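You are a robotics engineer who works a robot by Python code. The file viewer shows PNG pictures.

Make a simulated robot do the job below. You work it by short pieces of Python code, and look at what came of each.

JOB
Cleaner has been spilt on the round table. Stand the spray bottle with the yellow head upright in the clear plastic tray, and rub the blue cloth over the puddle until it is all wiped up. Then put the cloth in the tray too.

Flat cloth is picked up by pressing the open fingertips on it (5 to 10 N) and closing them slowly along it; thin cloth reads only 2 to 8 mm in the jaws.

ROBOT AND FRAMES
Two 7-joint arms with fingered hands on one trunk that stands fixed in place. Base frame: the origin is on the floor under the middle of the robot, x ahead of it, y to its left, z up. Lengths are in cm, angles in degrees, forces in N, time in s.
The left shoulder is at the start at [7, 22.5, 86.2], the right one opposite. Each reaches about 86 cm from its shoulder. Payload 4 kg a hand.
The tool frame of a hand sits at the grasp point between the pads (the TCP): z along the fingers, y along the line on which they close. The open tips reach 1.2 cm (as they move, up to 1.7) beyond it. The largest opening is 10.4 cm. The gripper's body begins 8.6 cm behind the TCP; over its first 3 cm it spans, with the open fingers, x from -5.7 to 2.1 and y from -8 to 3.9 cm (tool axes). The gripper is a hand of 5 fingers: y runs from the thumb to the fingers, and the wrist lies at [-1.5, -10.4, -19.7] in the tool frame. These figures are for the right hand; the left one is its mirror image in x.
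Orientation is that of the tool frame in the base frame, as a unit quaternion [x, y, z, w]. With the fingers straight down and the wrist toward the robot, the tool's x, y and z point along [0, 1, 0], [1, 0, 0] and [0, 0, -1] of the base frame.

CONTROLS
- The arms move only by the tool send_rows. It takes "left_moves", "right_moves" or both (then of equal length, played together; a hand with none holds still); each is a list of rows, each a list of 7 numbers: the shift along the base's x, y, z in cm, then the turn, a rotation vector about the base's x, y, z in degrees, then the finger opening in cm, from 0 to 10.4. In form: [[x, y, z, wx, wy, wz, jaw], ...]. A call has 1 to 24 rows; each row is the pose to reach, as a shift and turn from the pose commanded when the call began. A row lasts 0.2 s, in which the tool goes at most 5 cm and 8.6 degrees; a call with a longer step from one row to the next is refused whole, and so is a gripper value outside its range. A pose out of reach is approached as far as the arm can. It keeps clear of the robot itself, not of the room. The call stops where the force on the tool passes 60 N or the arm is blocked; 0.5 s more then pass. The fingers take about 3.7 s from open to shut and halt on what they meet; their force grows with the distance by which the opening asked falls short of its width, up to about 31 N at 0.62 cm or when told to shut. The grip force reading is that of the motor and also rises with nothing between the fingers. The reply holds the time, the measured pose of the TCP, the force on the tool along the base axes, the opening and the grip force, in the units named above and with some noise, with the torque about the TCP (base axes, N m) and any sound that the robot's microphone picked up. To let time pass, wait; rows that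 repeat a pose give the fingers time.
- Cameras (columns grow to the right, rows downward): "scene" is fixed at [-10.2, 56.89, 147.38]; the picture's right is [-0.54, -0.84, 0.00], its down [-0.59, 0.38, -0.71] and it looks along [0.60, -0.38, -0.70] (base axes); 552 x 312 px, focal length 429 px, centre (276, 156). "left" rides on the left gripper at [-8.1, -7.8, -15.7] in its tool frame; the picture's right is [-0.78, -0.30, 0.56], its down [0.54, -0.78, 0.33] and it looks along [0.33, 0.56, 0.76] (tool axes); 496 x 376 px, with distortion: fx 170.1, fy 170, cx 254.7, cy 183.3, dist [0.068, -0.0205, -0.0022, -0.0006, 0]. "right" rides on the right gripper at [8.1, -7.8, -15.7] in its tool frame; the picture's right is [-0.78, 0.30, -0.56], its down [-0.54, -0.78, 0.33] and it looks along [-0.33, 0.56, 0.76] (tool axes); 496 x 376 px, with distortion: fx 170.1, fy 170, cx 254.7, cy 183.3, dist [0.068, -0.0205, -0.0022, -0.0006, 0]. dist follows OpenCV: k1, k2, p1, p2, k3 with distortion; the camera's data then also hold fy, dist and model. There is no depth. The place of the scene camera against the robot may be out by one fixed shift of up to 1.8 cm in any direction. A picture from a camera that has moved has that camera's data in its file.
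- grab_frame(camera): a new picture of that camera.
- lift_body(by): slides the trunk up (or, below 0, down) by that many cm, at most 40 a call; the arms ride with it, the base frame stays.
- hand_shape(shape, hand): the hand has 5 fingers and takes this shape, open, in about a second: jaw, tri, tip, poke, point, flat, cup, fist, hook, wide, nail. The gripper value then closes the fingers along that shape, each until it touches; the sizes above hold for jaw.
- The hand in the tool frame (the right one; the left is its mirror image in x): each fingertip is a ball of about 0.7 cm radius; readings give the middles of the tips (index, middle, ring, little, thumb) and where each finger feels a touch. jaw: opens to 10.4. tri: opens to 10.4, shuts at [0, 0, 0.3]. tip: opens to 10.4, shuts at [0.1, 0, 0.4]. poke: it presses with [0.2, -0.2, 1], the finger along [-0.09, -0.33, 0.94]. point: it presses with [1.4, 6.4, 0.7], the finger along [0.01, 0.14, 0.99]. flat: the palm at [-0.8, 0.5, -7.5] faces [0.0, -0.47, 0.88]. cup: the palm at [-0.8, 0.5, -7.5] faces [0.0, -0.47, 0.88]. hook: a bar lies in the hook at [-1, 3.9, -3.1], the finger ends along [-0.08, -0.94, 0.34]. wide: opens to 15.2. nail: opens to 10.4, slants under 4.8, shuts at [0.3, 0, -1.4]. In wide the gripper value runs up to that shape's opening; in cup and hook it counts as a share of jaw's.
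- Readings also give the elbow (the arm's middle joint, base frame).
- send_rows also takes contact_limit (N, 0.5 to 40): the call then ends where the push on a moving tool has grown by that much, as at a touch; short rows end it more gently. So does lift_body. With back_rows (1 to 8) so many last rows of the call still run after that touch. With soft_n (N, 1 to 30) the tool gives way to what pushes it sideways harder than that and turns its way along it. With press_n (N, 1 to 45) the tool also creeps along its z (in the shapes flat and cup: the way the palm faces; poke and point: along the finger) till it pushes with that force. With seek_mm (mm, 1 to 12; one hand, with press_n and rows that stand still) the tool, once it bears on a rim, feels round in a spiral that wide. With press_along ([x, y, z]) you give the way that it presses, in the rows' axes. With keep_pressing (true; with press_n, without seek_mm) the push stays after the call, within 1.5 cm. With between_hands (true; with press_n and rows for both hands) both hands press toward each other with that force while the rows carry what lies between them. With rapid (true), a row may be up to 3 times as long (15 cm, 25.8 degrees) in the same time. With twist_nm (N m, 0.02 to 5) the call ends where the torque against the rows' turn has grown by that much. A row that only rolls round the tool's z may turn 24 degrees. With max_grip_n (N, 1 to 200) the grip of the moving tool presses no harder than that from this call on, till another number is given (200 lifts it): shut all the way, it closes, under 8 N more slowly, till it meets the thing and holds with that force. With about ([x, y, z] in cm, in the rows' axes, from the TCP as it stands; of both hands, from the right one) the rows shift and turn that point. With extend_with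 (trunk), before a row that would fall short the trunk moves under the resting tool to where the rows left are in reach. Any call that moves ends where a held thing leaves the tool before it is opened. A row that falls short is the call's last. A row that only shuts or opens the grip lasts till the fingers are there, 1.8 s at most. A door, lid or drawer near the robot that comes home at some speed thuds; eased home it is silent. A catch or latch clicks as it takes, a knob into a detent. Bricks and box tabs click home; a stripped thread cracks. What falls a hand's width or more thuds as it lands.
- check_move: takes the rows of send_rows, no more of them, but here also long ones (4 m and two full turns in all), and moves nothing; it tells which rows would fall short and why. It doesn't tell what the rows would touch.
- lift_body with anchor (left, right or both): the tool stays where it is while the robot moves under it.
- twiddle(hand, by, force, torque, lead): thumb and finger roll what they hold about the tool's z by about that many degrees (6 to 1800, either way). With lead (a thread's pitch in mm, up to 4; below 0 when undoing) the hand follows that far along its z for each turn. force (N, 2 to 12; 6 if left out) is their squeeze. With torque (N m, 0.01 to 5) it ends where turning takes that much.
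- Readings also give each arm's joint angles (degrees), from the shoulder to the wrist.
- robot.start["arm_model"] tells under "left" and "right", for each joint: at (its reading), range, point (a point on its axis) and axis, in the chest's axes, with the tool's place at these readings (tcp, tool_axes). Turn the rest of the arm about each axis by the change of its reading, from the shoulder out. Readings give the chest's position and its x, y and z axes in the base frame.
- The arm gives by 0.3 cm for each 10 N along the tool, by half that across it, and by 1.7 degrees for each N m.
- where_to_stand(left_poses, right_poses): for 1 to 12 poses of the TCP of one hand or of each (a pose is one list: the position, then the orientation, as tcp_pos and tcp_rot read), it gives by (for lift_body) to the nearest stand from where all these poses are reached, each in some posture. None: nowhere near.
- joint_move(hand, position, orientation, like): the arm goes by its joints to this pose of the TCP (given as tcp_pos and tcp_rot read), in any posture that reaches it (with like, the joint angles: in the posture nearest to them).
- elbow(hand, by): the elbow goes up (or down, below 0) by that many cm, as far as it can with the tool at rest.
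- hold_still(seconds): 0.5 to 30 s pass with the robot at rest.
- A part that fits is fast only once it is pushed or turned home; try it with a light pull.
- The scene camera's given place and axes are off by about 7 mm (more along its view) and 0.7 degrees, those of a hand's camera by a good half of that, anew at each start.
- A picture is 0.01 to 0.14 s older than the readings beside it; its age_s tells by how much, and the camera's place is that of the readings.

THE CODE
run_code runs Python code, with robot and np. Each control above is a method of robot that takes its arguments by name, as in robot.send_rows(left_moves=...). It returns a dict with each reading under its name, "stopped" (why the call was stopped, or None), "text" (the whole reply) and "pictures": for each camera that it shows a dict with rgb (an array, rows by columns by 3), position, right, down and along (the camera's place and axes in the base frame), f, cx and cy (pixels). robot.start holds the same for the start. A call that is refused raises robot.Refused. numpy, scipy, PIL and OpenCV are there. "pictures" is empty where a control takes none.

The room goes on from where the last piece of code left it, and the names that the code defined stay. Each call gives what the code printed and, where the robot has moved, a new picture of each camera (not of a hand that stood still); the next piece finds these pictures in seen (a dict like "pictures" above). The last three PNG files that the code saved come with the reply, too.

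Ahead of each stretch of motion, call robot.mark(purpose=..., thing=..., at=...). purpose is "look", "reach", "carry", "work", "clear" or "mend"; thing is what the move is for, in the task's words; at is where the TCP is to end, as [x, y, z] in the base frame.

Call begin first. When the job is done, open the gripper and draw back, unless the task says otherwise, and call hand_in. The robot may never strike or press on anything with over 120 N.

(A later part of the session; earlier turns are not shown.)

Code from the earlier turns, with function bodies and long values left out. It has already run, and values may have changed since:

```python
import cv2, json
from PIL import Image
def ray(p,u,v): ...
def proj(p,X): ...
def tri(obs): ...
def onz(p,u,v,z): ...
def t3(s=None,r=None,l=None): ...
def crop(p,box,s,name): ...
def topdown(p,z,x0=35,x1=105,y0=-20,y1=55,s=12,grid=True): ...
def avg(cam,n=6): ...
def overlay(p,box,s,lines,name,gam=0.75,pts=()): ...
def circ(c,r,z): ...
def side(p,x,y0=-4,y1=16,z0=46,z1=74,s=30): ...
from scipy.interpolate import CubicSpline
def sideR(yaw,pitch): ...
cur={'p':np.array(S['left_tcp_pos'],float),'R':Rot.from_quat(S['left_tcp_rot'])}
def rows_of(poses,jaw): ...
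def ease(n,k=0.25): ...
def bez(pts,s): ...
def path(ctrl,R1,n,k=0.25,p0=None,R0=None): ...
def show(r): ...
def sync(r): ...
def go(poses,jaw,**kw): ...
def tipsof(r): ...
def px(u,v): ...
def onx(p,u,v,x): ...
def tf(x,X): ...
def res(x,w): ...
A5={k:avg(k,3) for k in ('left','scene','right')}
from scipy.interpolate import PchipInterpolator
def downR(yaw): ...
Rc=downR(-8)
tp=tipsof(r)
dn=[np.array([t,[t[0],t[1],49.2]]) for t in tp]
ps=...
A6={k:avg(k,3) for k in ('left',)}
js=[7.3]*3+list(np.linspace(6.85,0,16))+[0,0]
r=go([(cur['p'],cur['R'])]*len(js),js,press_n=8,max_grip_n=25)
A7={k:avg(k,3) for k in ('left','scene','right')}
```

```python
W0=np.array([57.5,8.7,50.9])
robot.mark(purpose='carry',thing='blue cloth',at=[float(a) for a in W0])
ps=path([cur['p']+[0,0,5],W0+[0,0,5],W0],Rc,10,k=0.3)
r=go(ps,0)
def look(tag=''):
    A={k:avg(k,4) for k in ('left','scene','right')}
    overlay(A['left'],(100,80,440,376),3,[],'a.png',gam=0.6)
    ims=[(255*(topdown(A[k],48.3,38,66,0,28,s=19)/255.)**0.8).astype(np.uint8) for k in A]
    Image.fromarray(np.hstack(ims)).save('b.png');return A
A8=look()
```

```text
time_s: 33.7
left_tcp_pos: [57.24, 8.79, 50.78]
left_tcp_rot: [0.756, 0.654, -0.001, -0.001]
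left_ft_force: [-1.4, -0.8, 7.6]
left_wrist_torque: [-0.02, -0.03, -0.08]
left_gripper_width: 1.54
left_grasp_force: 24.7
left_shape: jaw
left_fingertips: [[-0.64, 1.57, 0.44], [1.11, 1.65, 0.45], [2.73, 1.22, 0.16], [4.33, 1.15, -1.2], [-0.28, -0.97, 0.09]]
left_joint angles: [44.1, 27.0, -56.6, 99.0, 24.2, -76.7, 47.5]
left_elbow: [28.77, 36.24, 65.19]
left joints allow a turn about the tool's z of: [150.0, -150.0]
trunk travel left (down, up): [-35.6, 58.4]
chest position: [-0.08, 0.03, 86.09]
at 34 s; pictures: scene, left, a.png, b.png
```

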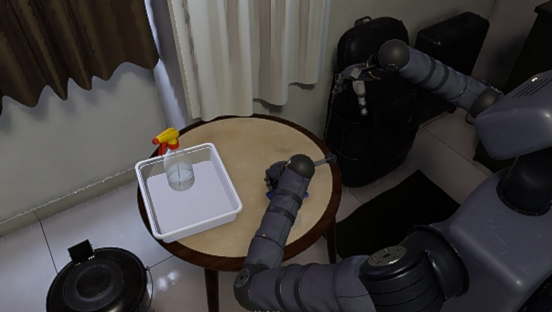

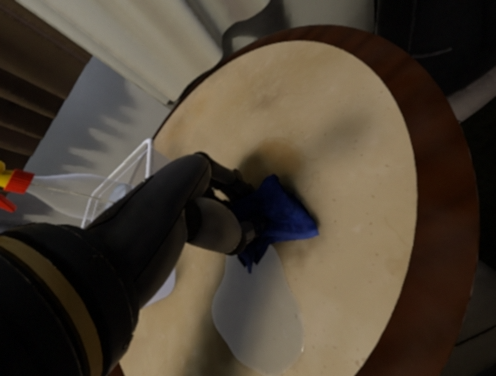

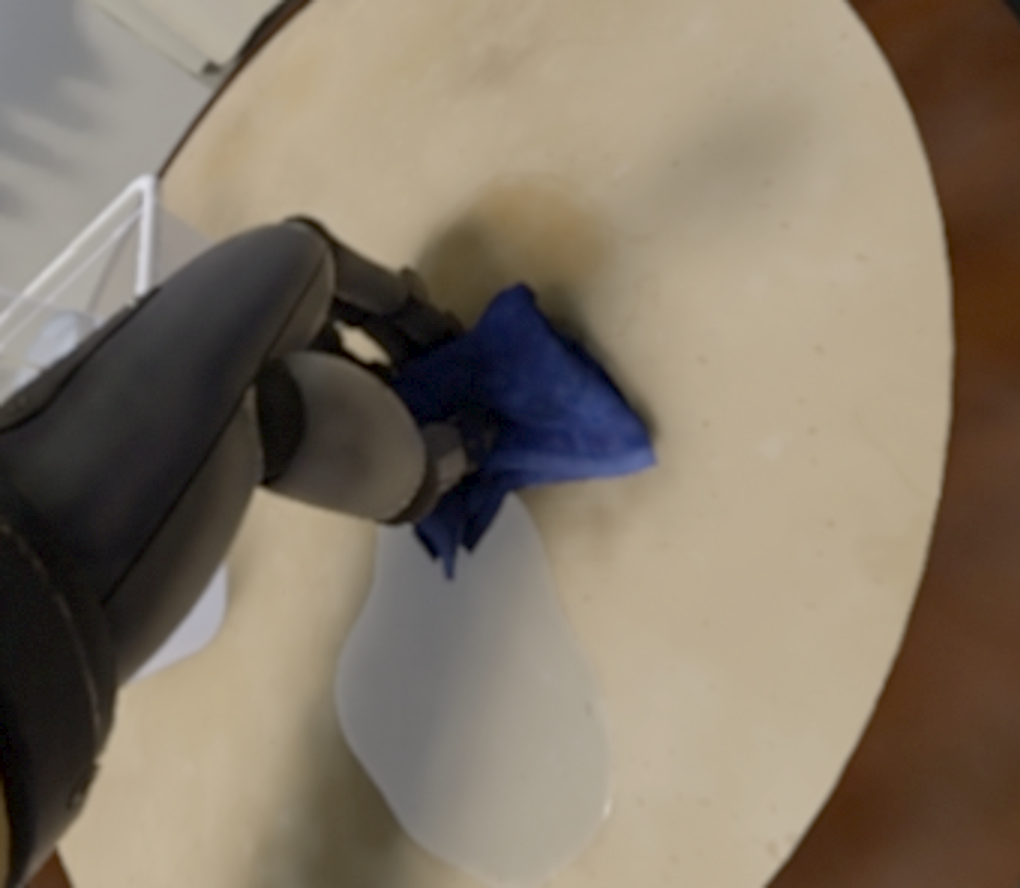

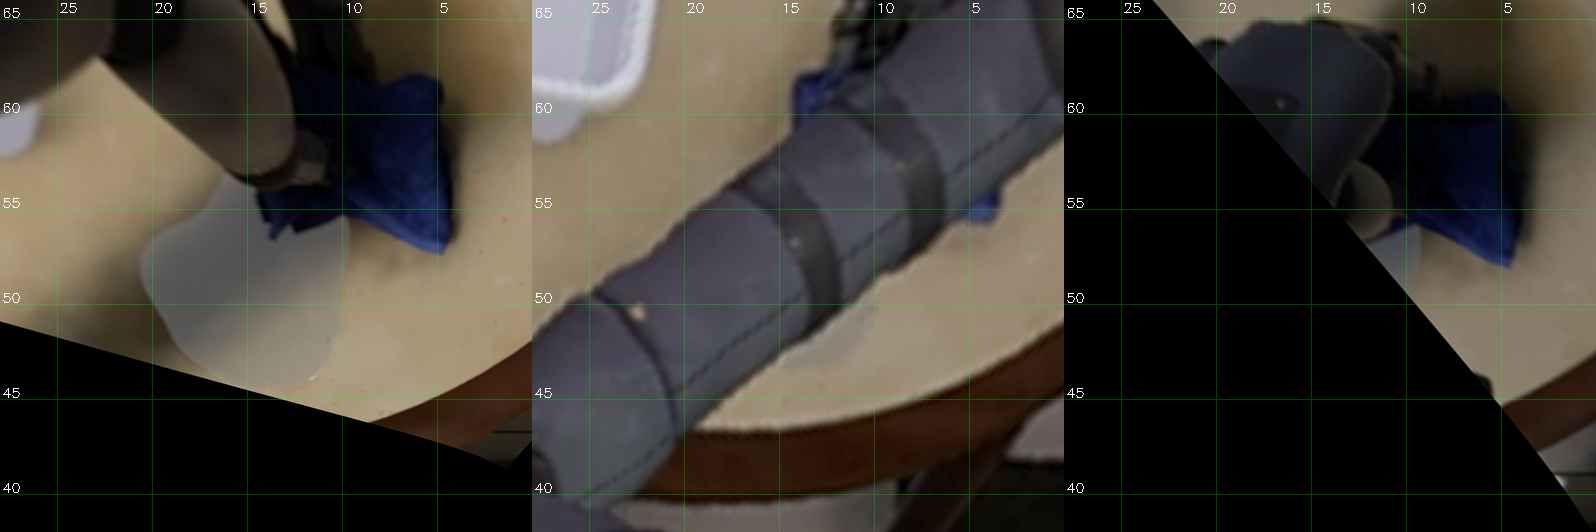

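```python
def poly(pts,n,k=0.08):
    pts=np.array([cur['p'][:2]]+list(pts),float)
    d=np.r_[0,np.cumsum(np.linalg.norm(np.diff(pts,axis=0),axis=1)**0.75)];sp=PchipInterpolator(d,pts)
    return [(np.array([*sp(s),cur['p'][2]]),cur['R']) for s in ease(n,k)*d[-1]]
ps=poly([(46.3,9.8),(45.6,12.2),(57.5,12.6)],16)
print(robot.check_move(left_moves=rows_of(ps,0))['text'])
robot.mark(purpose='work',thing='puddle',at=[57.5,12.6,50.8])
r=go(ps,0,press_n=7)
A9=look()
```

```text
every row is in reach
left fingertips at the last pose, as now bent (base frame): [[58.9, 11.8, 49.9], [59.1, 13.5, 49.9], [59.0, 15.3, 50.2], [59.2, 16.7, 51.5], [56.4, 12.6, 50.2]]
time_s: 37.4
left_tcp_pos: [57.38, 12.59, 50.69]
left_tcp_rot: [0.757, 0.654, -0.002, -0.003]
left_ft_force: [-2.2, 0.3, 7.5]
left_wrist_torque: [-0.01, 0.02, -0.03]
left_gripper_width: 1.48
left_grasp_force: 25.3
left_shape: jaw
left_fingertips: [[-0.64, 1.57, 0.44], [1.15, 1.52, 0.46], [2.73, 1.22, 0.16], [4.3, 1.11, -1.21], [-0.21, -1.11, 0.13]]
left_joint angles: [41.7, 31.7, -52.9, 100.8, 26.7, -75.0, 43.8]
left_elbow: [27.2, 38.65, 65.36]
left joints allow a turn about the tool's z of: [180.0, -70.0]
trunk travel left (down, up): [-35.6, 58.4]
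chest position: [-0.08, 0.03, 86.08]
at 37 s; pictures: scene, left, a.png, b.png
```

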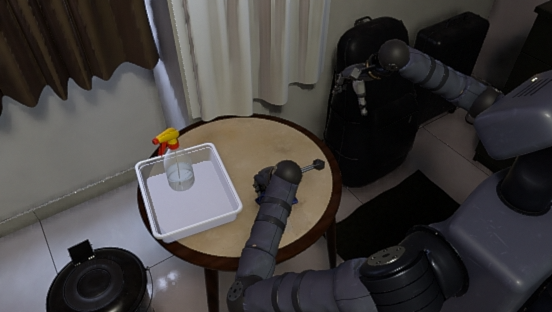

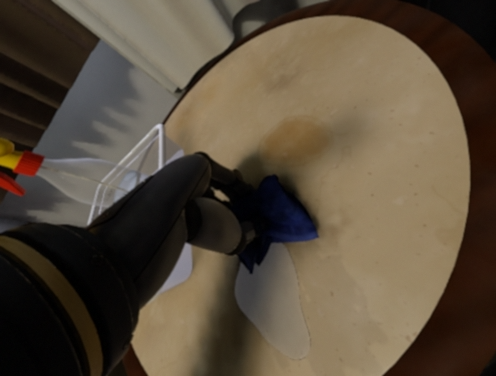

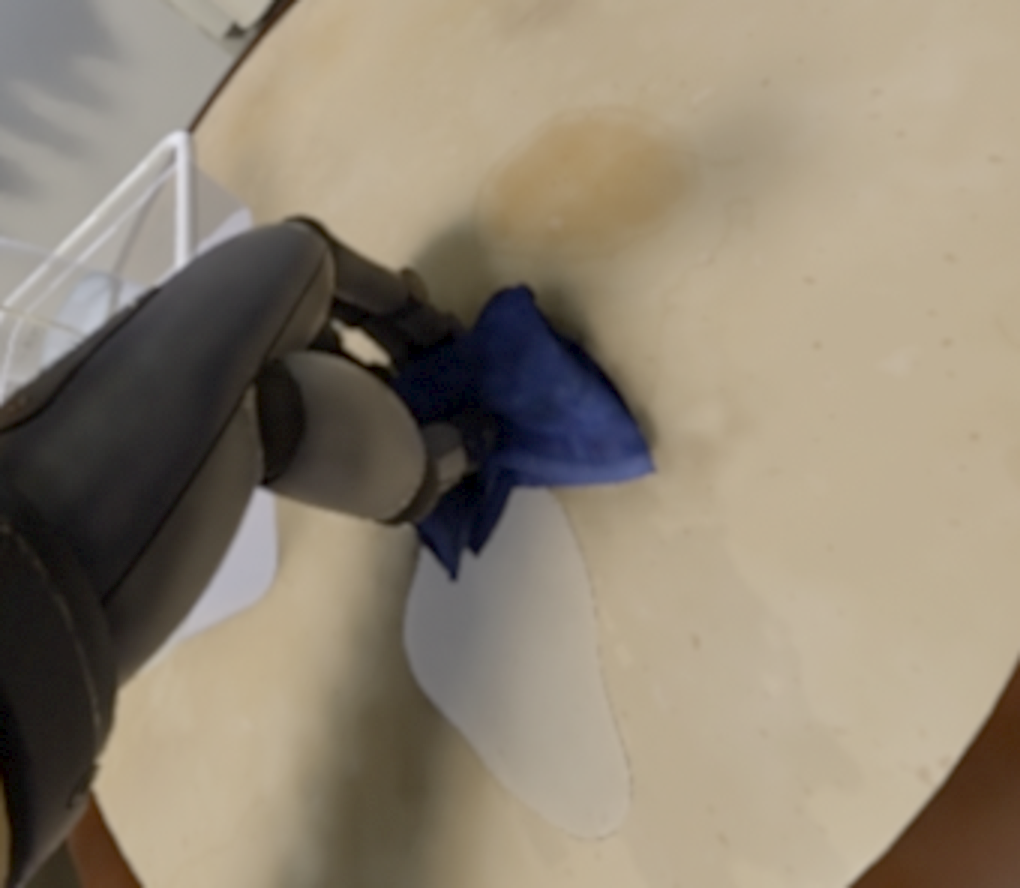

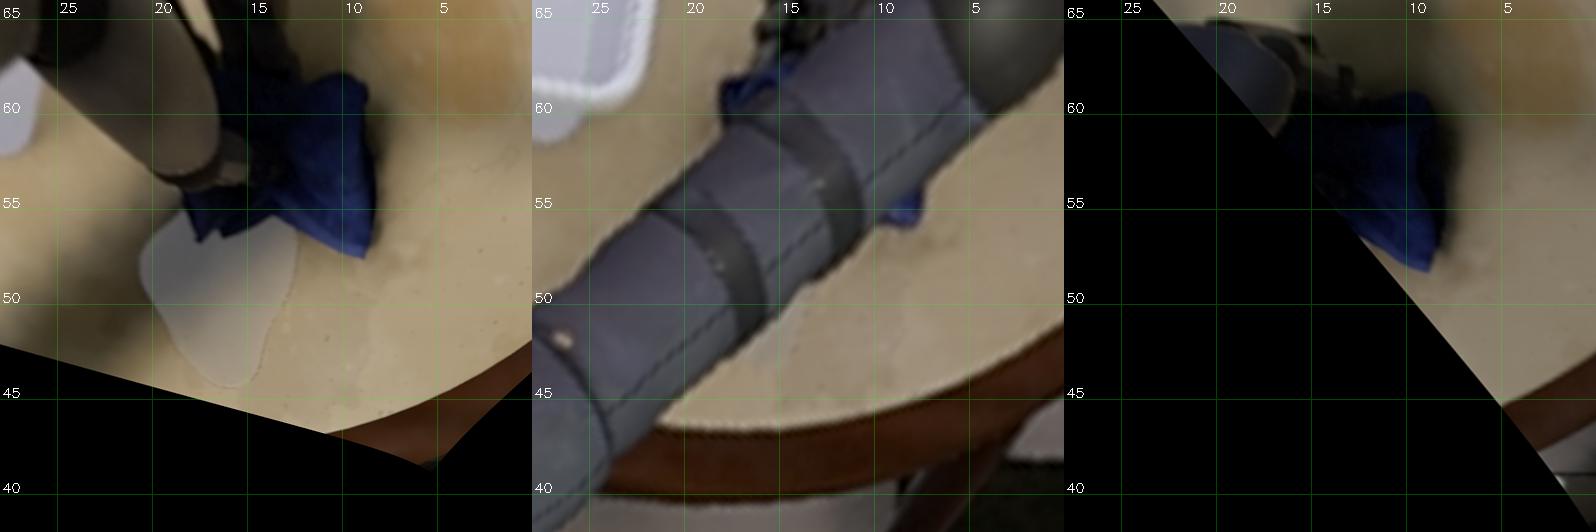

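```python
ps=poly([(56.5,14.3),(45.8,14.8),(45.8,16.6),(53.8,17.0),(53.0,18.6),(46.2,18.6)],21)
print(robot.check_move(left_moves=rows_of(ps,0))['text'])
robot.mark(purpose='work',thing='puddle',at=[57.5,14.5,50.8])
ps=poly([(56.5,14.3),(45.8,14.8),(45.8,16.6),(53.8,17.0),(53.0,18.6),(46.2,18.6),(46.5,16.5),(57.3,15.0)],24,k=0.05)
print(np.array([p[:2] for p,_ in ps]).round(1).tolist())
r=go(ps,0,press_n=7)
A9=look()
```

```text
every row is in reach
left fingertips at the last pose, as now bent (base frame): [[47.7, 17.8, 49.9], [47.8, 19.5, 49.9], [47.8, 21.2, 50.2], [47.9, 22.7, 51.5], [45.1, 18.6, 50.2]]
[[57.2, 13.3], [56.4, 14.3], [54.7, 14.5], [51.8, 14.5], [48.9, 14.6], [46.6, 14.7], [45.8, 14.9], [45.8, 16.5], [46.7, 16.7], [49.3, 16.8], [52.2, 16.8], [53.8, 17.0], [53.4, 18.2], [52.2, 18.6], [49.7, 18.6], [47.3, 18.6], [46.2, 18.6], [46.4, 17.0], [46.8, 16.2], [48.0, 15.7], [50.0, 15.4], [52.6, 15.1], [55.8, 15.0], [57.3, 15.0]]
time_s: 42.6
left_tcp_pos: [57.18, 14.98, 50.54]
left_tcp_rot: [0.757, 0.654, -0.003, -0.003]
left_ft_force: [-2.7, 0.2, 6.5]
left_wrist_torque: [-0.02, 0.06, 0.01]
left_gripper_width: 1.47
left_grasp_force: 24.9
left_shape: jaw
left_fingertips: [[-0.64, 1.57, 0.44], [1.15, 1.52, 0.46], [2.73, 1.22, 0.16], [4.3, 1.11, -1.21], [-0.21, -1.11, 0.13]]
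left_joint angles: [38.9, 33.9, -48.9, 101.9, 27.7, -74.4, 40.4]
left_elbow: [25.67, 39.38, 64.75]
left joints allow a turn about the tool's z of: [190.0, -70.0]
trunk travel left (down, up): [-35.6, 58.4]
chest position: [-0.08, 0.02, 86.08]
at 43 s; pictures: scene, left, a.png, b.png
```

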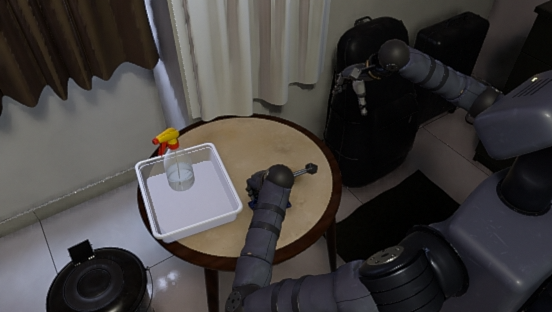

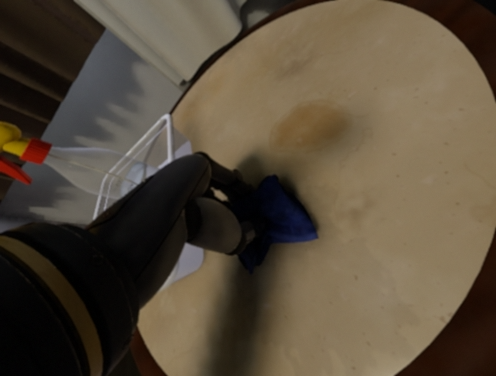

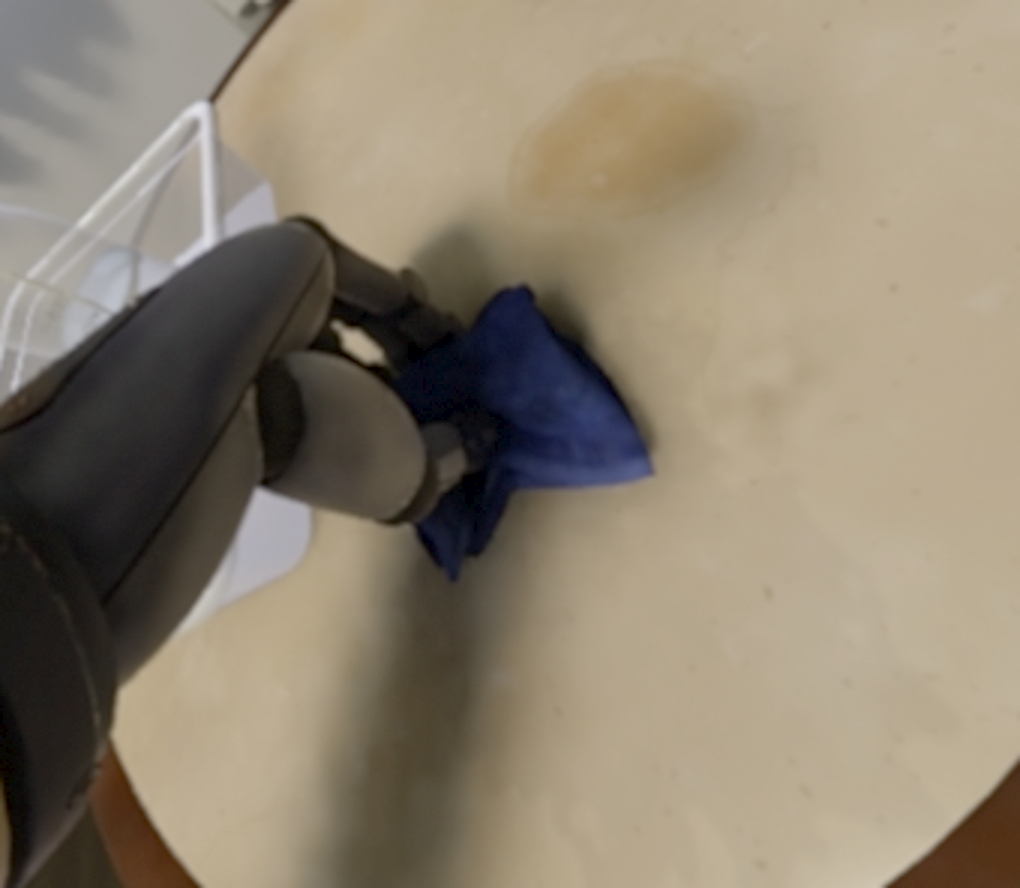

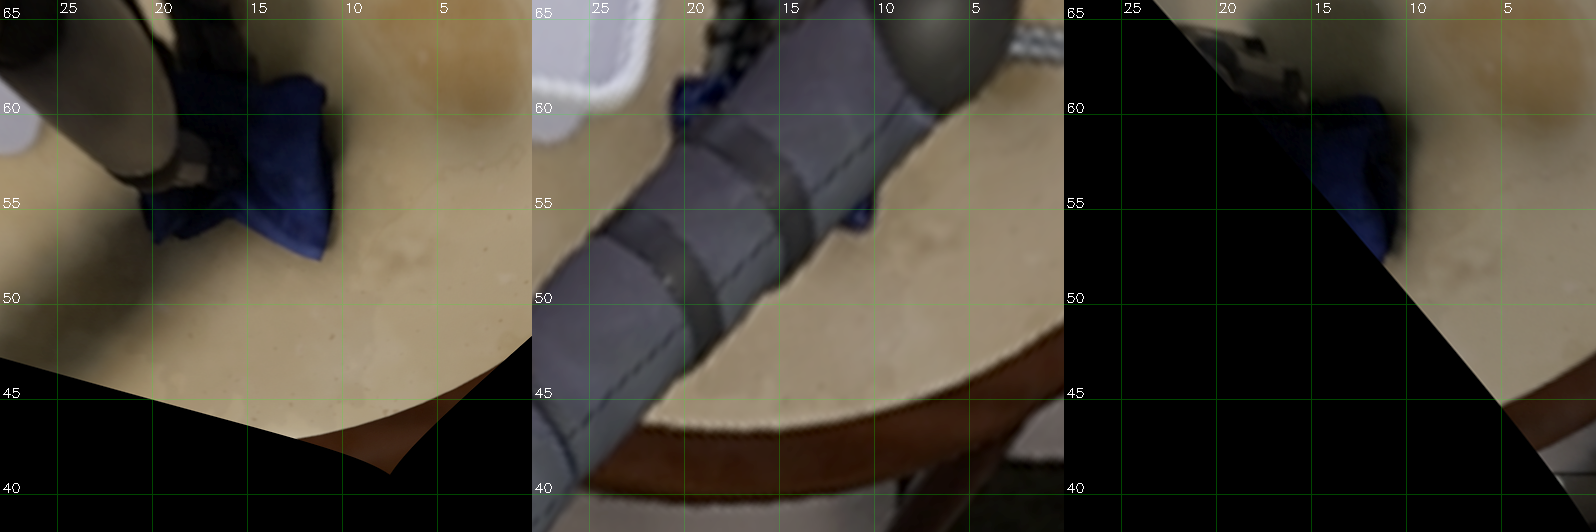

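```python
def chroma(p,box=(38,66,0,28),s=19):
    t=topdown(p,48.3,*box,s=s,grid=False).astype(float);t=cv2.GaussianBlur(t,(0,0),2)
    c=t[...,2]/(t[...,0]+1e-3);m=np.median(c[(t[...,0]>90)])
    return cv2.applyColorMap(np.clip(110+(c-m)*600,0,255).astype(np.uint8),cv2.COLORMAP_TURBO)[...,::-1]
Al=avg('left',10)
Image.fromarray(np.hstack([chroma(A8['left']),chroma(Al),chroma(A9['scene'])])).save('a.png')
im=Al['rgb'][200:376,170:440].astype(float);im=np.clip((im-60)*2.4,0,255).astype(np.uint8)
Image.fromarray(im).resize((270*5,176*5),Image.BICUBIC).save('b.png')
```

```text
at 43 s; pictures: a.png, b.png
```

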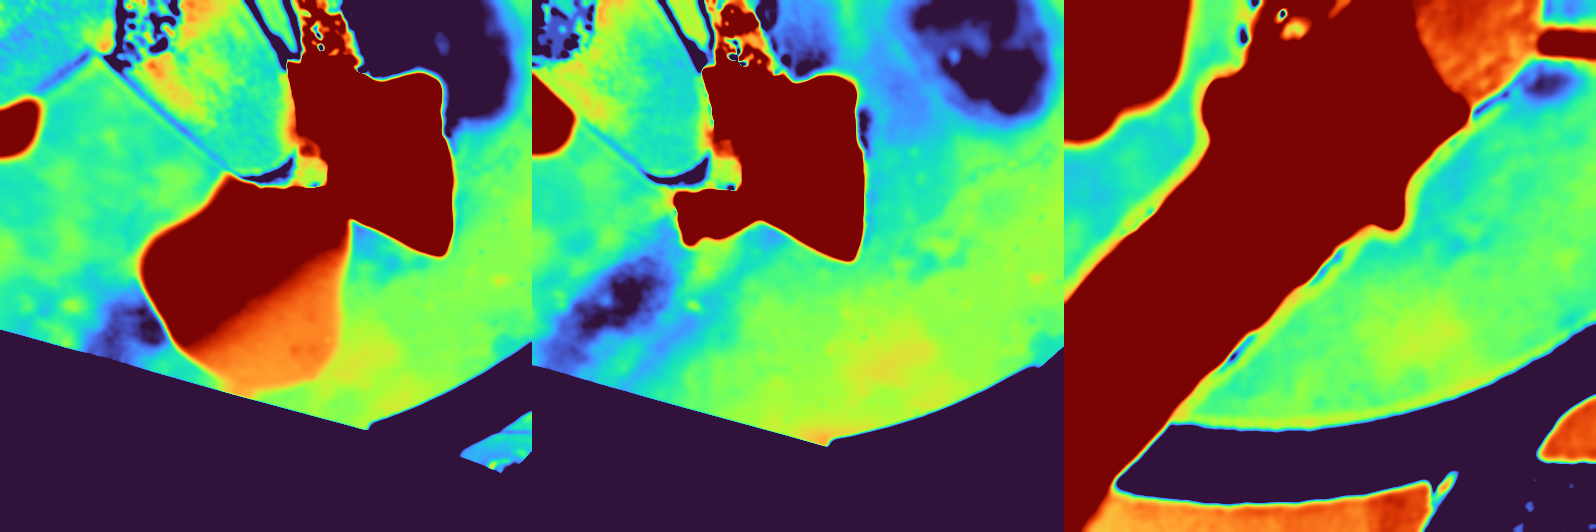

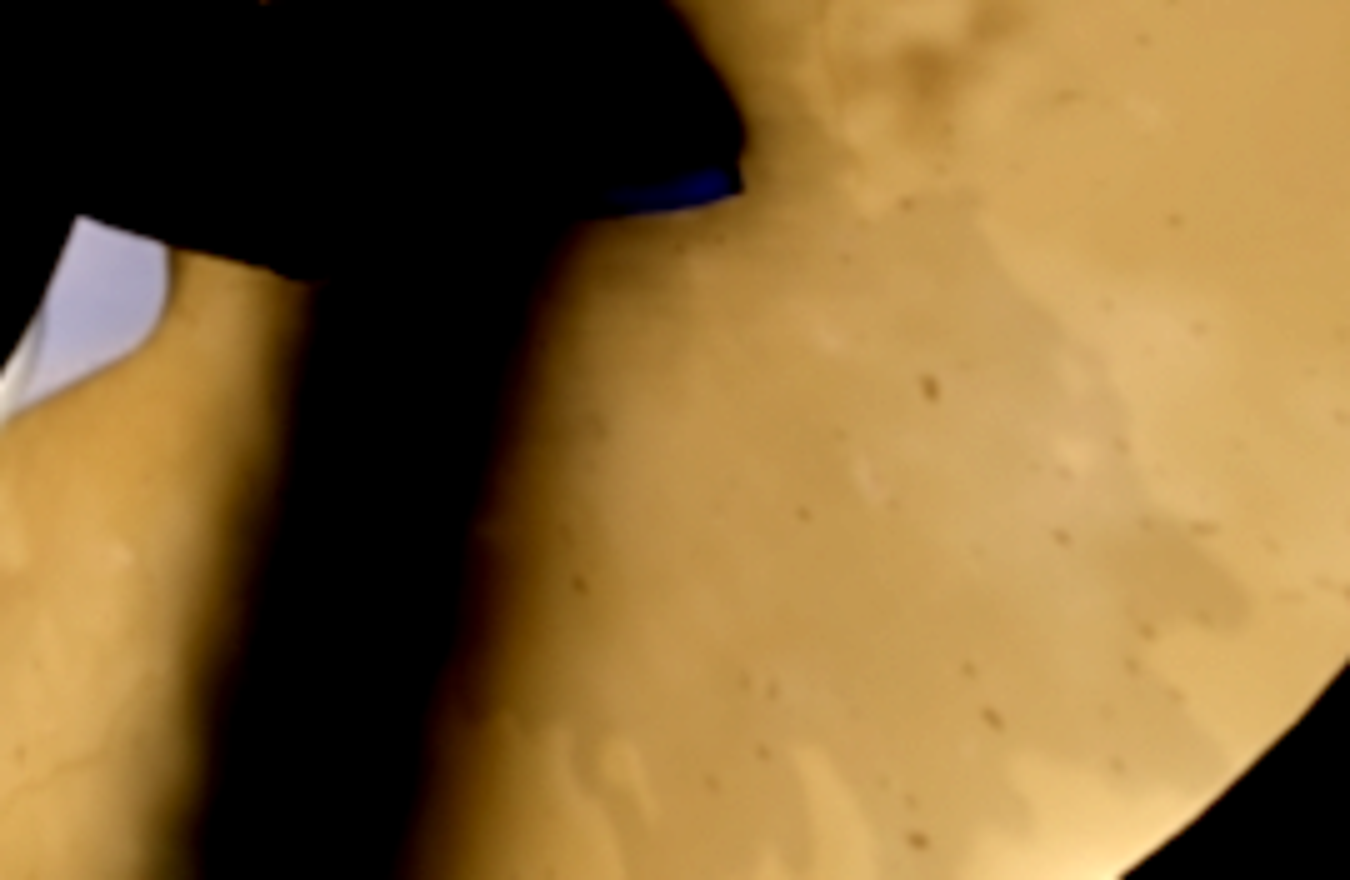

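```python
D=np.array([66.4,35.0,51.6]);p0=cur['p'].copy()
wp=np.array([p0,p0+[0.1,0.2,4],p0+[1,2.3,8.5],[61.5,24,61.3],[65.3,32.3,59.5],D+[-0.1,-0.2,4],D])
d=np.r_[0,np.cumsum(np.linalg.norm(np.diff(wp,axis=0),axis=1))];sp=CubicSpline(d,wp)
ps=[(sp(s),Rc) for s in ease(17,0.25)*d[-1]]
print(np.array([p for p,_ in ps]).round(1).tolist())
t=robot.check_move(left_moves=rows_of(ps,0))['text'];print(t)
assert t.startswith('every row')
robot.mark(purpose='carry',thing='blue cloth',at=[float(a) for a in D])
r=go(ps,0)
A10=look()
Image.fromarray(np.hstack([chroma(A10[k]) for k in A10])).save('c.png')
```

```text
[[57.2, 15.0, 50.8], [57.2, 14.9, 51.8], [57.2, 15.0, 53.4], [57.4, 15.5, 55.7], [57.9, 16.6, 58.2], [58.7, 18.4, 59.9], [59.8, 20.7, 60.8], [61.1, 23.2, 61.2], [62.4, 25.9, 61.4], [63.6, 28.5, 61.2], [64.7, 30.9, 60.4], [65.5, 32.9, 58.9], [66.1, 34.4, 56.7], [66.4, 35.1, 54.5], [66.5, 35.2, 52.9], [66.4, 35.1, 51.9], [66.4, 35.0, 51.6]]
every row is in reach
left fingertips at the last pose, as now bent (base frame): [[68.0, 34.2, 50.9], [68.2, 35.9, 51.0], [68.1, 37.7, 51.3], [68.2, 39.1, 52.6], [65.4, 35.0, 51.3]]
time_s: 46.5
left_tcp_pos: [66.56, 35.13, 51.34]
left_tcp_rot: [0.752, 0.659, 0.002, 0.0]
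left_ft_force: [0.2, 0.0, 2.9]
left_wrist_torque: [-0.01, -0.01, -0.01]
left_gripper_width: 1.47
left_grasp_force: 25.3
left_shape: jaw
left_fingertips: [[-0.64, 1.57, 0.44], [1.07, 1.63, 0.39], [2.73, 1.22, 0.16], [4.3, 1.11, -1.21], [-0.16, -1.02, 0.07]]
left_joint angles: [44.3, 42.1, -37.3, 73.0, 49.4, -58.8, 7.2]
left_elbow: [25.76, 43.78, 69.27]
left joints allow a turn about the tool's z of: [60.0, -120.0]
trunk travel left (down, up): [-35.6, 58.4]
chest position: [-0.1, -0.06, 86.15]
at 46 s; pictures: scene, left, a.png, b.png, c.png
```

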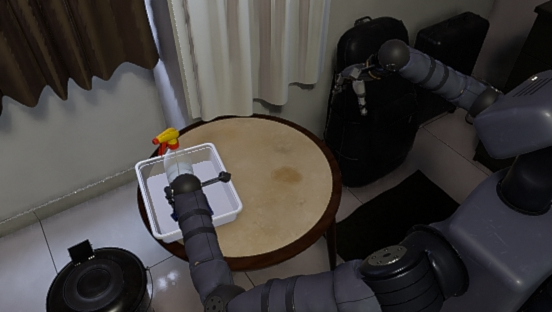

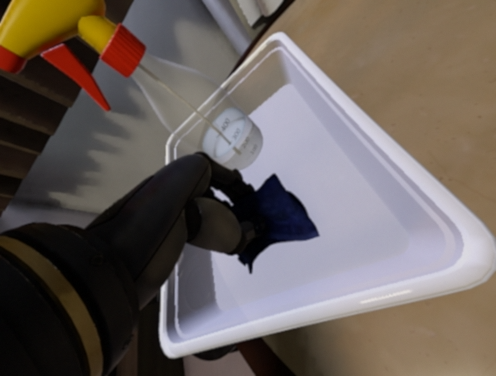

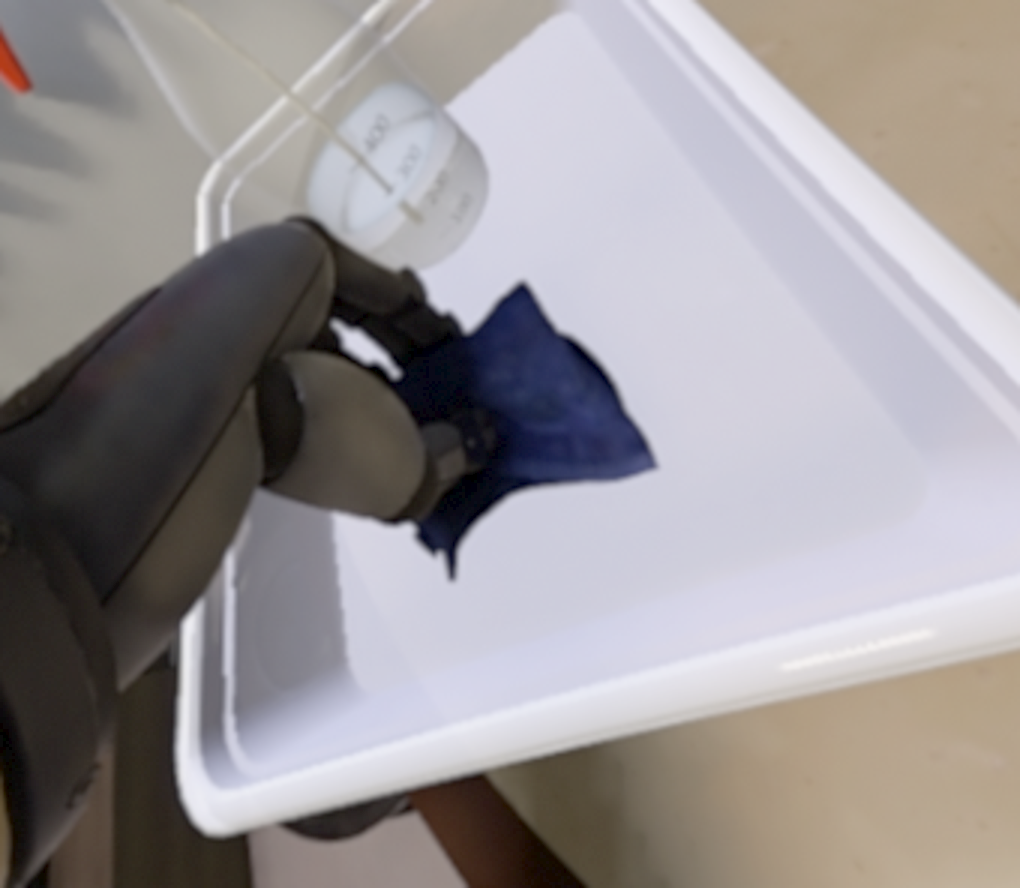

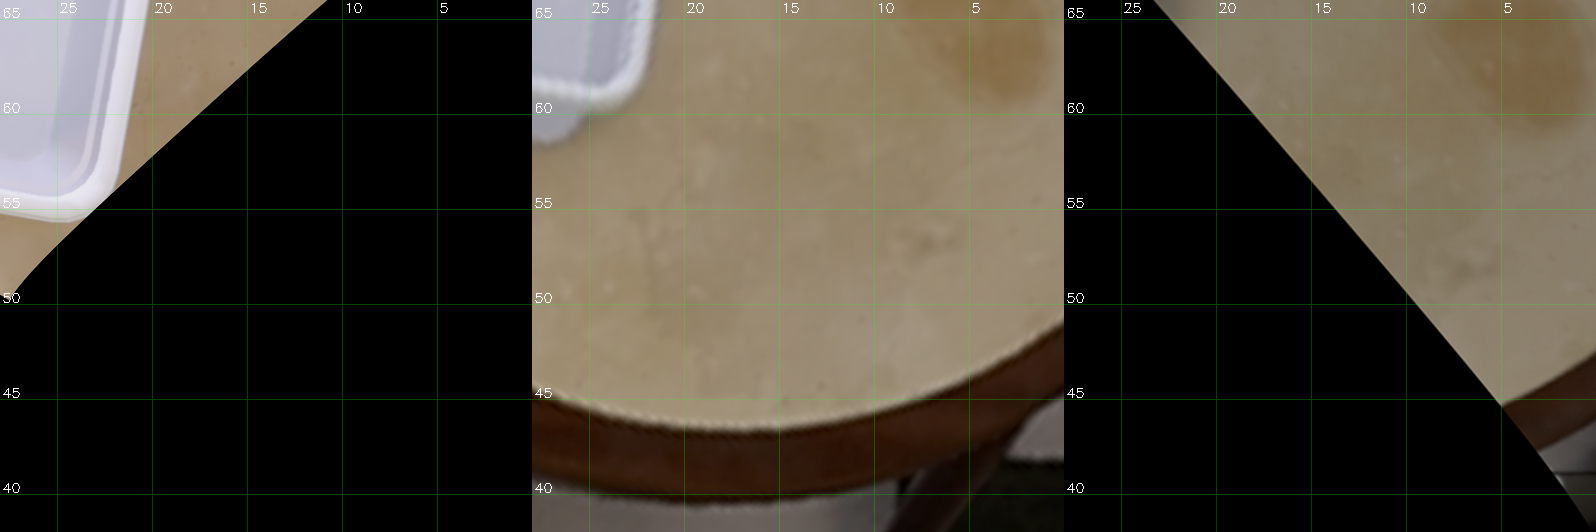

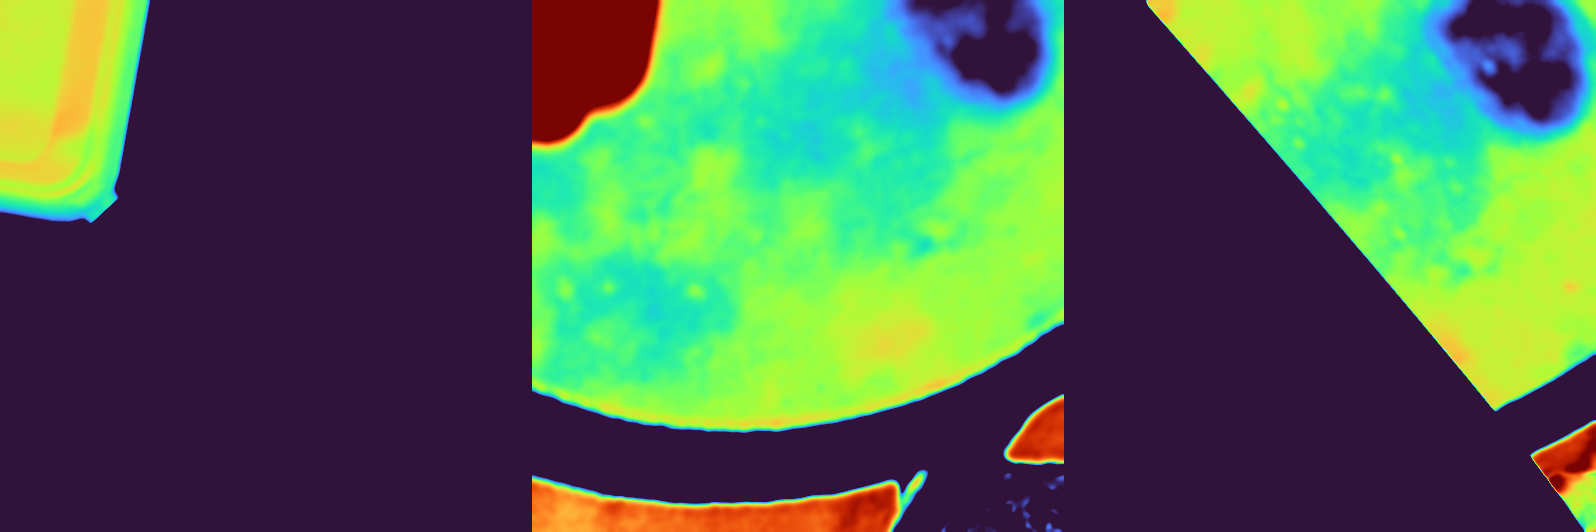

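```python
As=avg('scene',12)
def enh(p,box=(42,62,4,26),s=24):
    t=topdown(p,48.3,*box,s=s,grid=False).astype(float)+1
    g=cv2.GaussianBlur(t.mean(2),(0,0),18)[...,None]
    return np.clip(128+(t/g/np.array([1.17,1.03,0.8])-1)*600,0,255).astype(np.uint8)
Image.fromarray(np.vstack([np.hstack([enh(A5['scene']),enh(As)]),np.hstack([enh(A8['left']),enh(Al)])])).save('a.png')
```

```text
at 46 s; pictures: a.png
```

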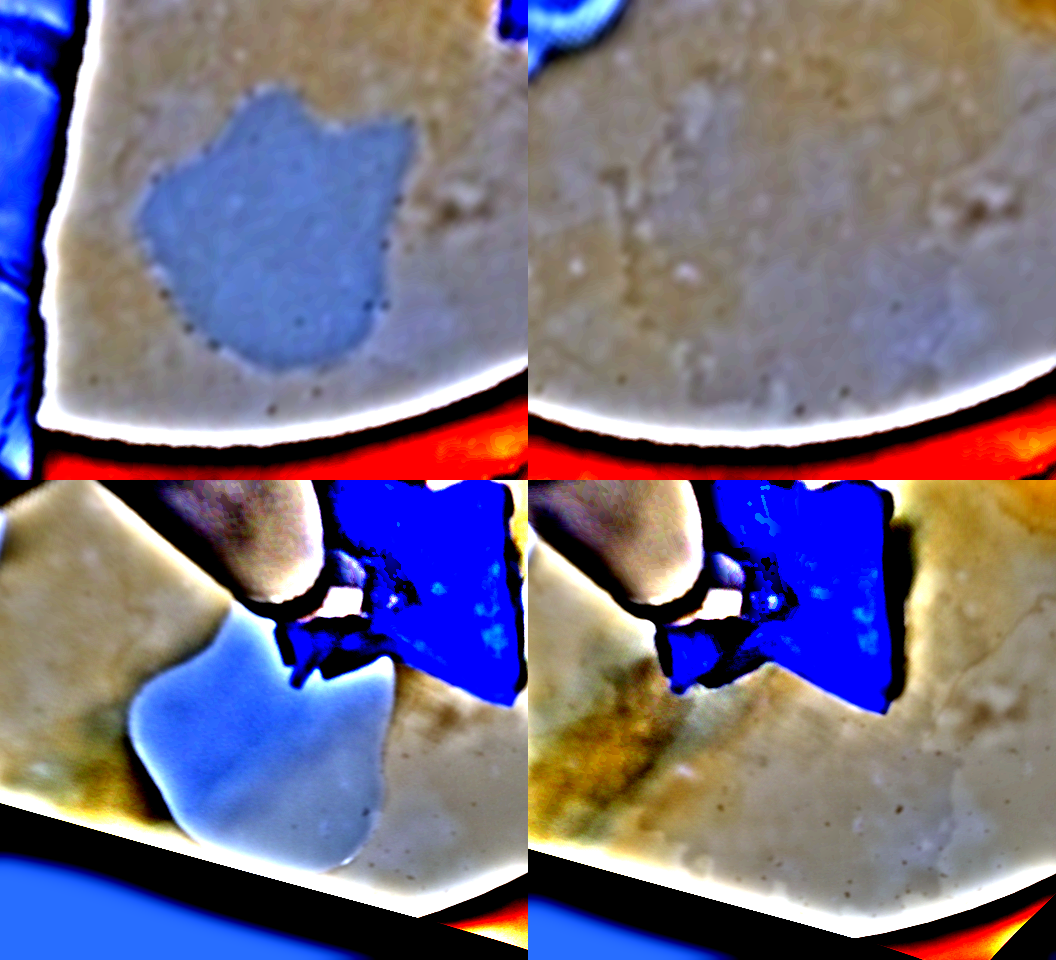

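```python
E=np.array([53,35.5,69.]);p0=cur['p'].copy()
robot.mark(purpose='clear',thing='blue cloth',at=[float(a) for a in E])
ps=[(p0,Rc)]+path([p0+[0,0,8],p0+[-3,0,14],E],Rc,14,k=0.4)
js=[5.0]+list(np.minimum(10.4,5.0+0.42*np.arange(1,15)))
t=robot.check_move(left_moves=rows_of(ps,js))['text'];print(t);assert t.startswith('every row')
r=go(ps,js)
A11={k:avg(k,4) for k in ('left','scene')}
overlay(A11['left'],(100,0,496,376),3,[],'a.png');overlay(A11['scene'],(110,90,350,290),5,[],'b.png')
Image.fromarray(topdown(A11['left'],48.5)).save('c.png')
```

```text
every row is in reach
left fingertips at the last pose, as now bent (base frame): [[54.6, 34.7, 68.3], [54.9, 36.4, 68.4], [54.7, 38.2, 68.7], [54.8, 39.6, 70.0], [52.1, 35.5, 68.7]]
time_s: 50.4
left_tcp_pos: [52.95, 35.56, 68.82]
left_tcp_rot: [0.752, 0.659, 0.001, -0.003]
left_ft_force: [-0.2, 0.0, 1.4]
left_wrist_torque: [-0.03, 0.03, 0.02]
left_gripper_width: 10.21
left_grasp_force: 0.1
left_shape: jaw
left_fingertips: [[-0.53, 5.79, 0.28], [1.04, 5.88, 0.36], [2.74, 6.0, -0.01], [4.33, 5.72, -1.84], [-0.01, -5.98, 0.1]]
left_joint angles: [41.9, 66.4, -26.3, 111.6, 64.2, -79.0, 23.6]
left_elbow: [17.6, 52.32, 77.13]
left joints allow a turn about the tool's z of: [180.0, -150.0]
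trunk travel left (down, up): [-35.6, 58.4]
chest position: [-0.01, -0.03, 86.03]
at 50 s; pictures: scene, left, a.png, b.png, c.png
```

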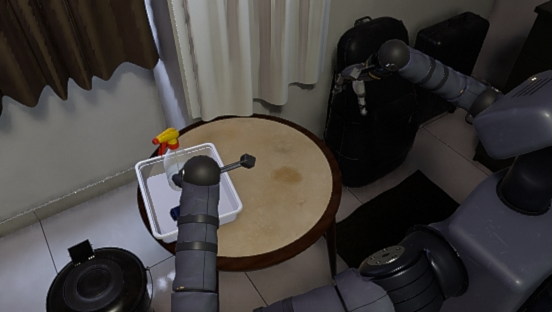

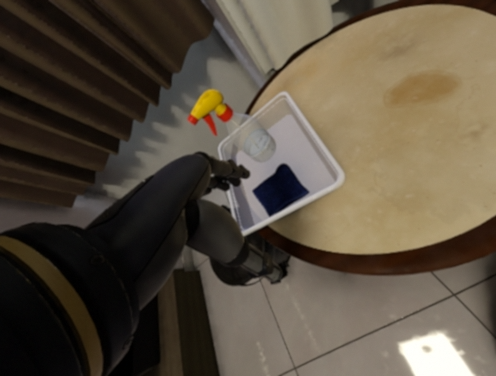

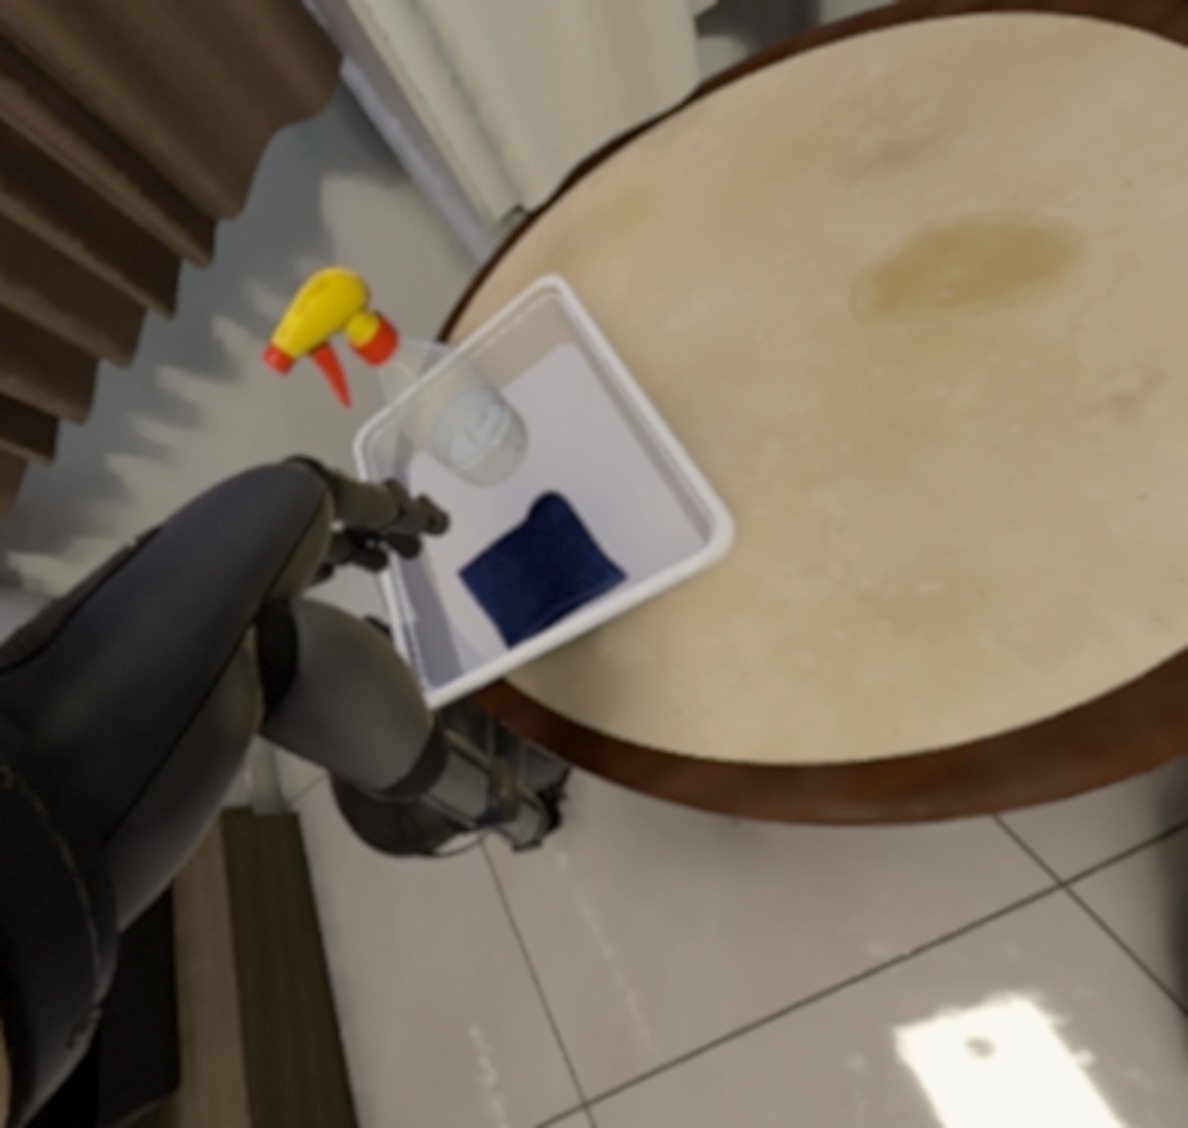

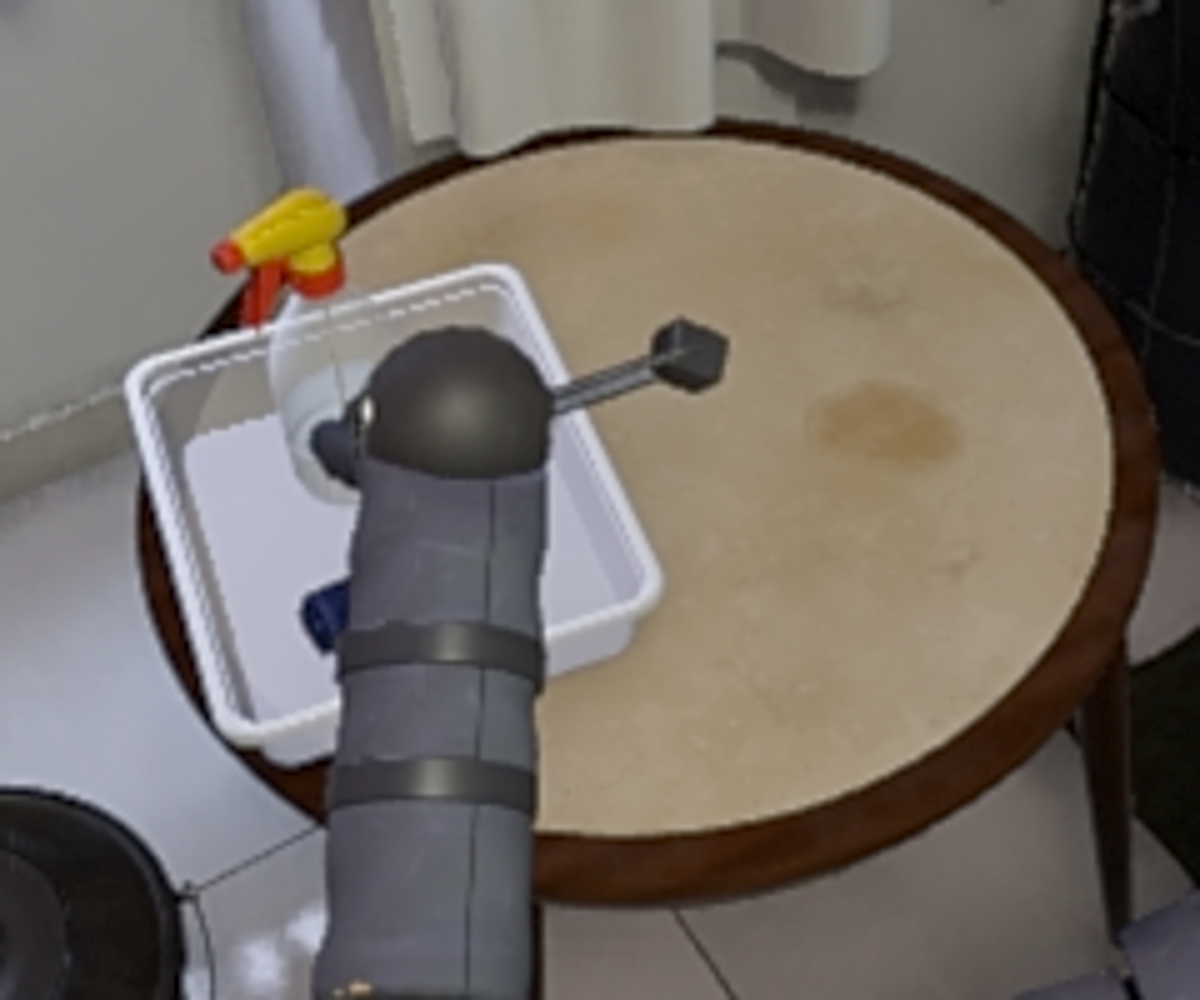

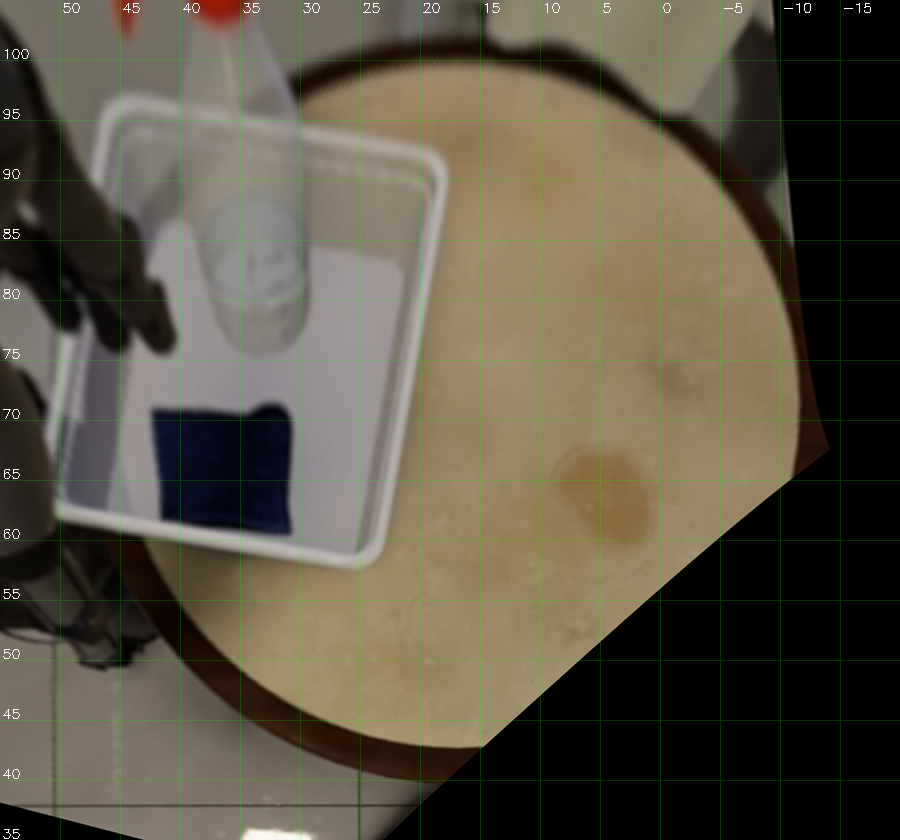

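Request:
hand_in()

```text
Handed in.
```

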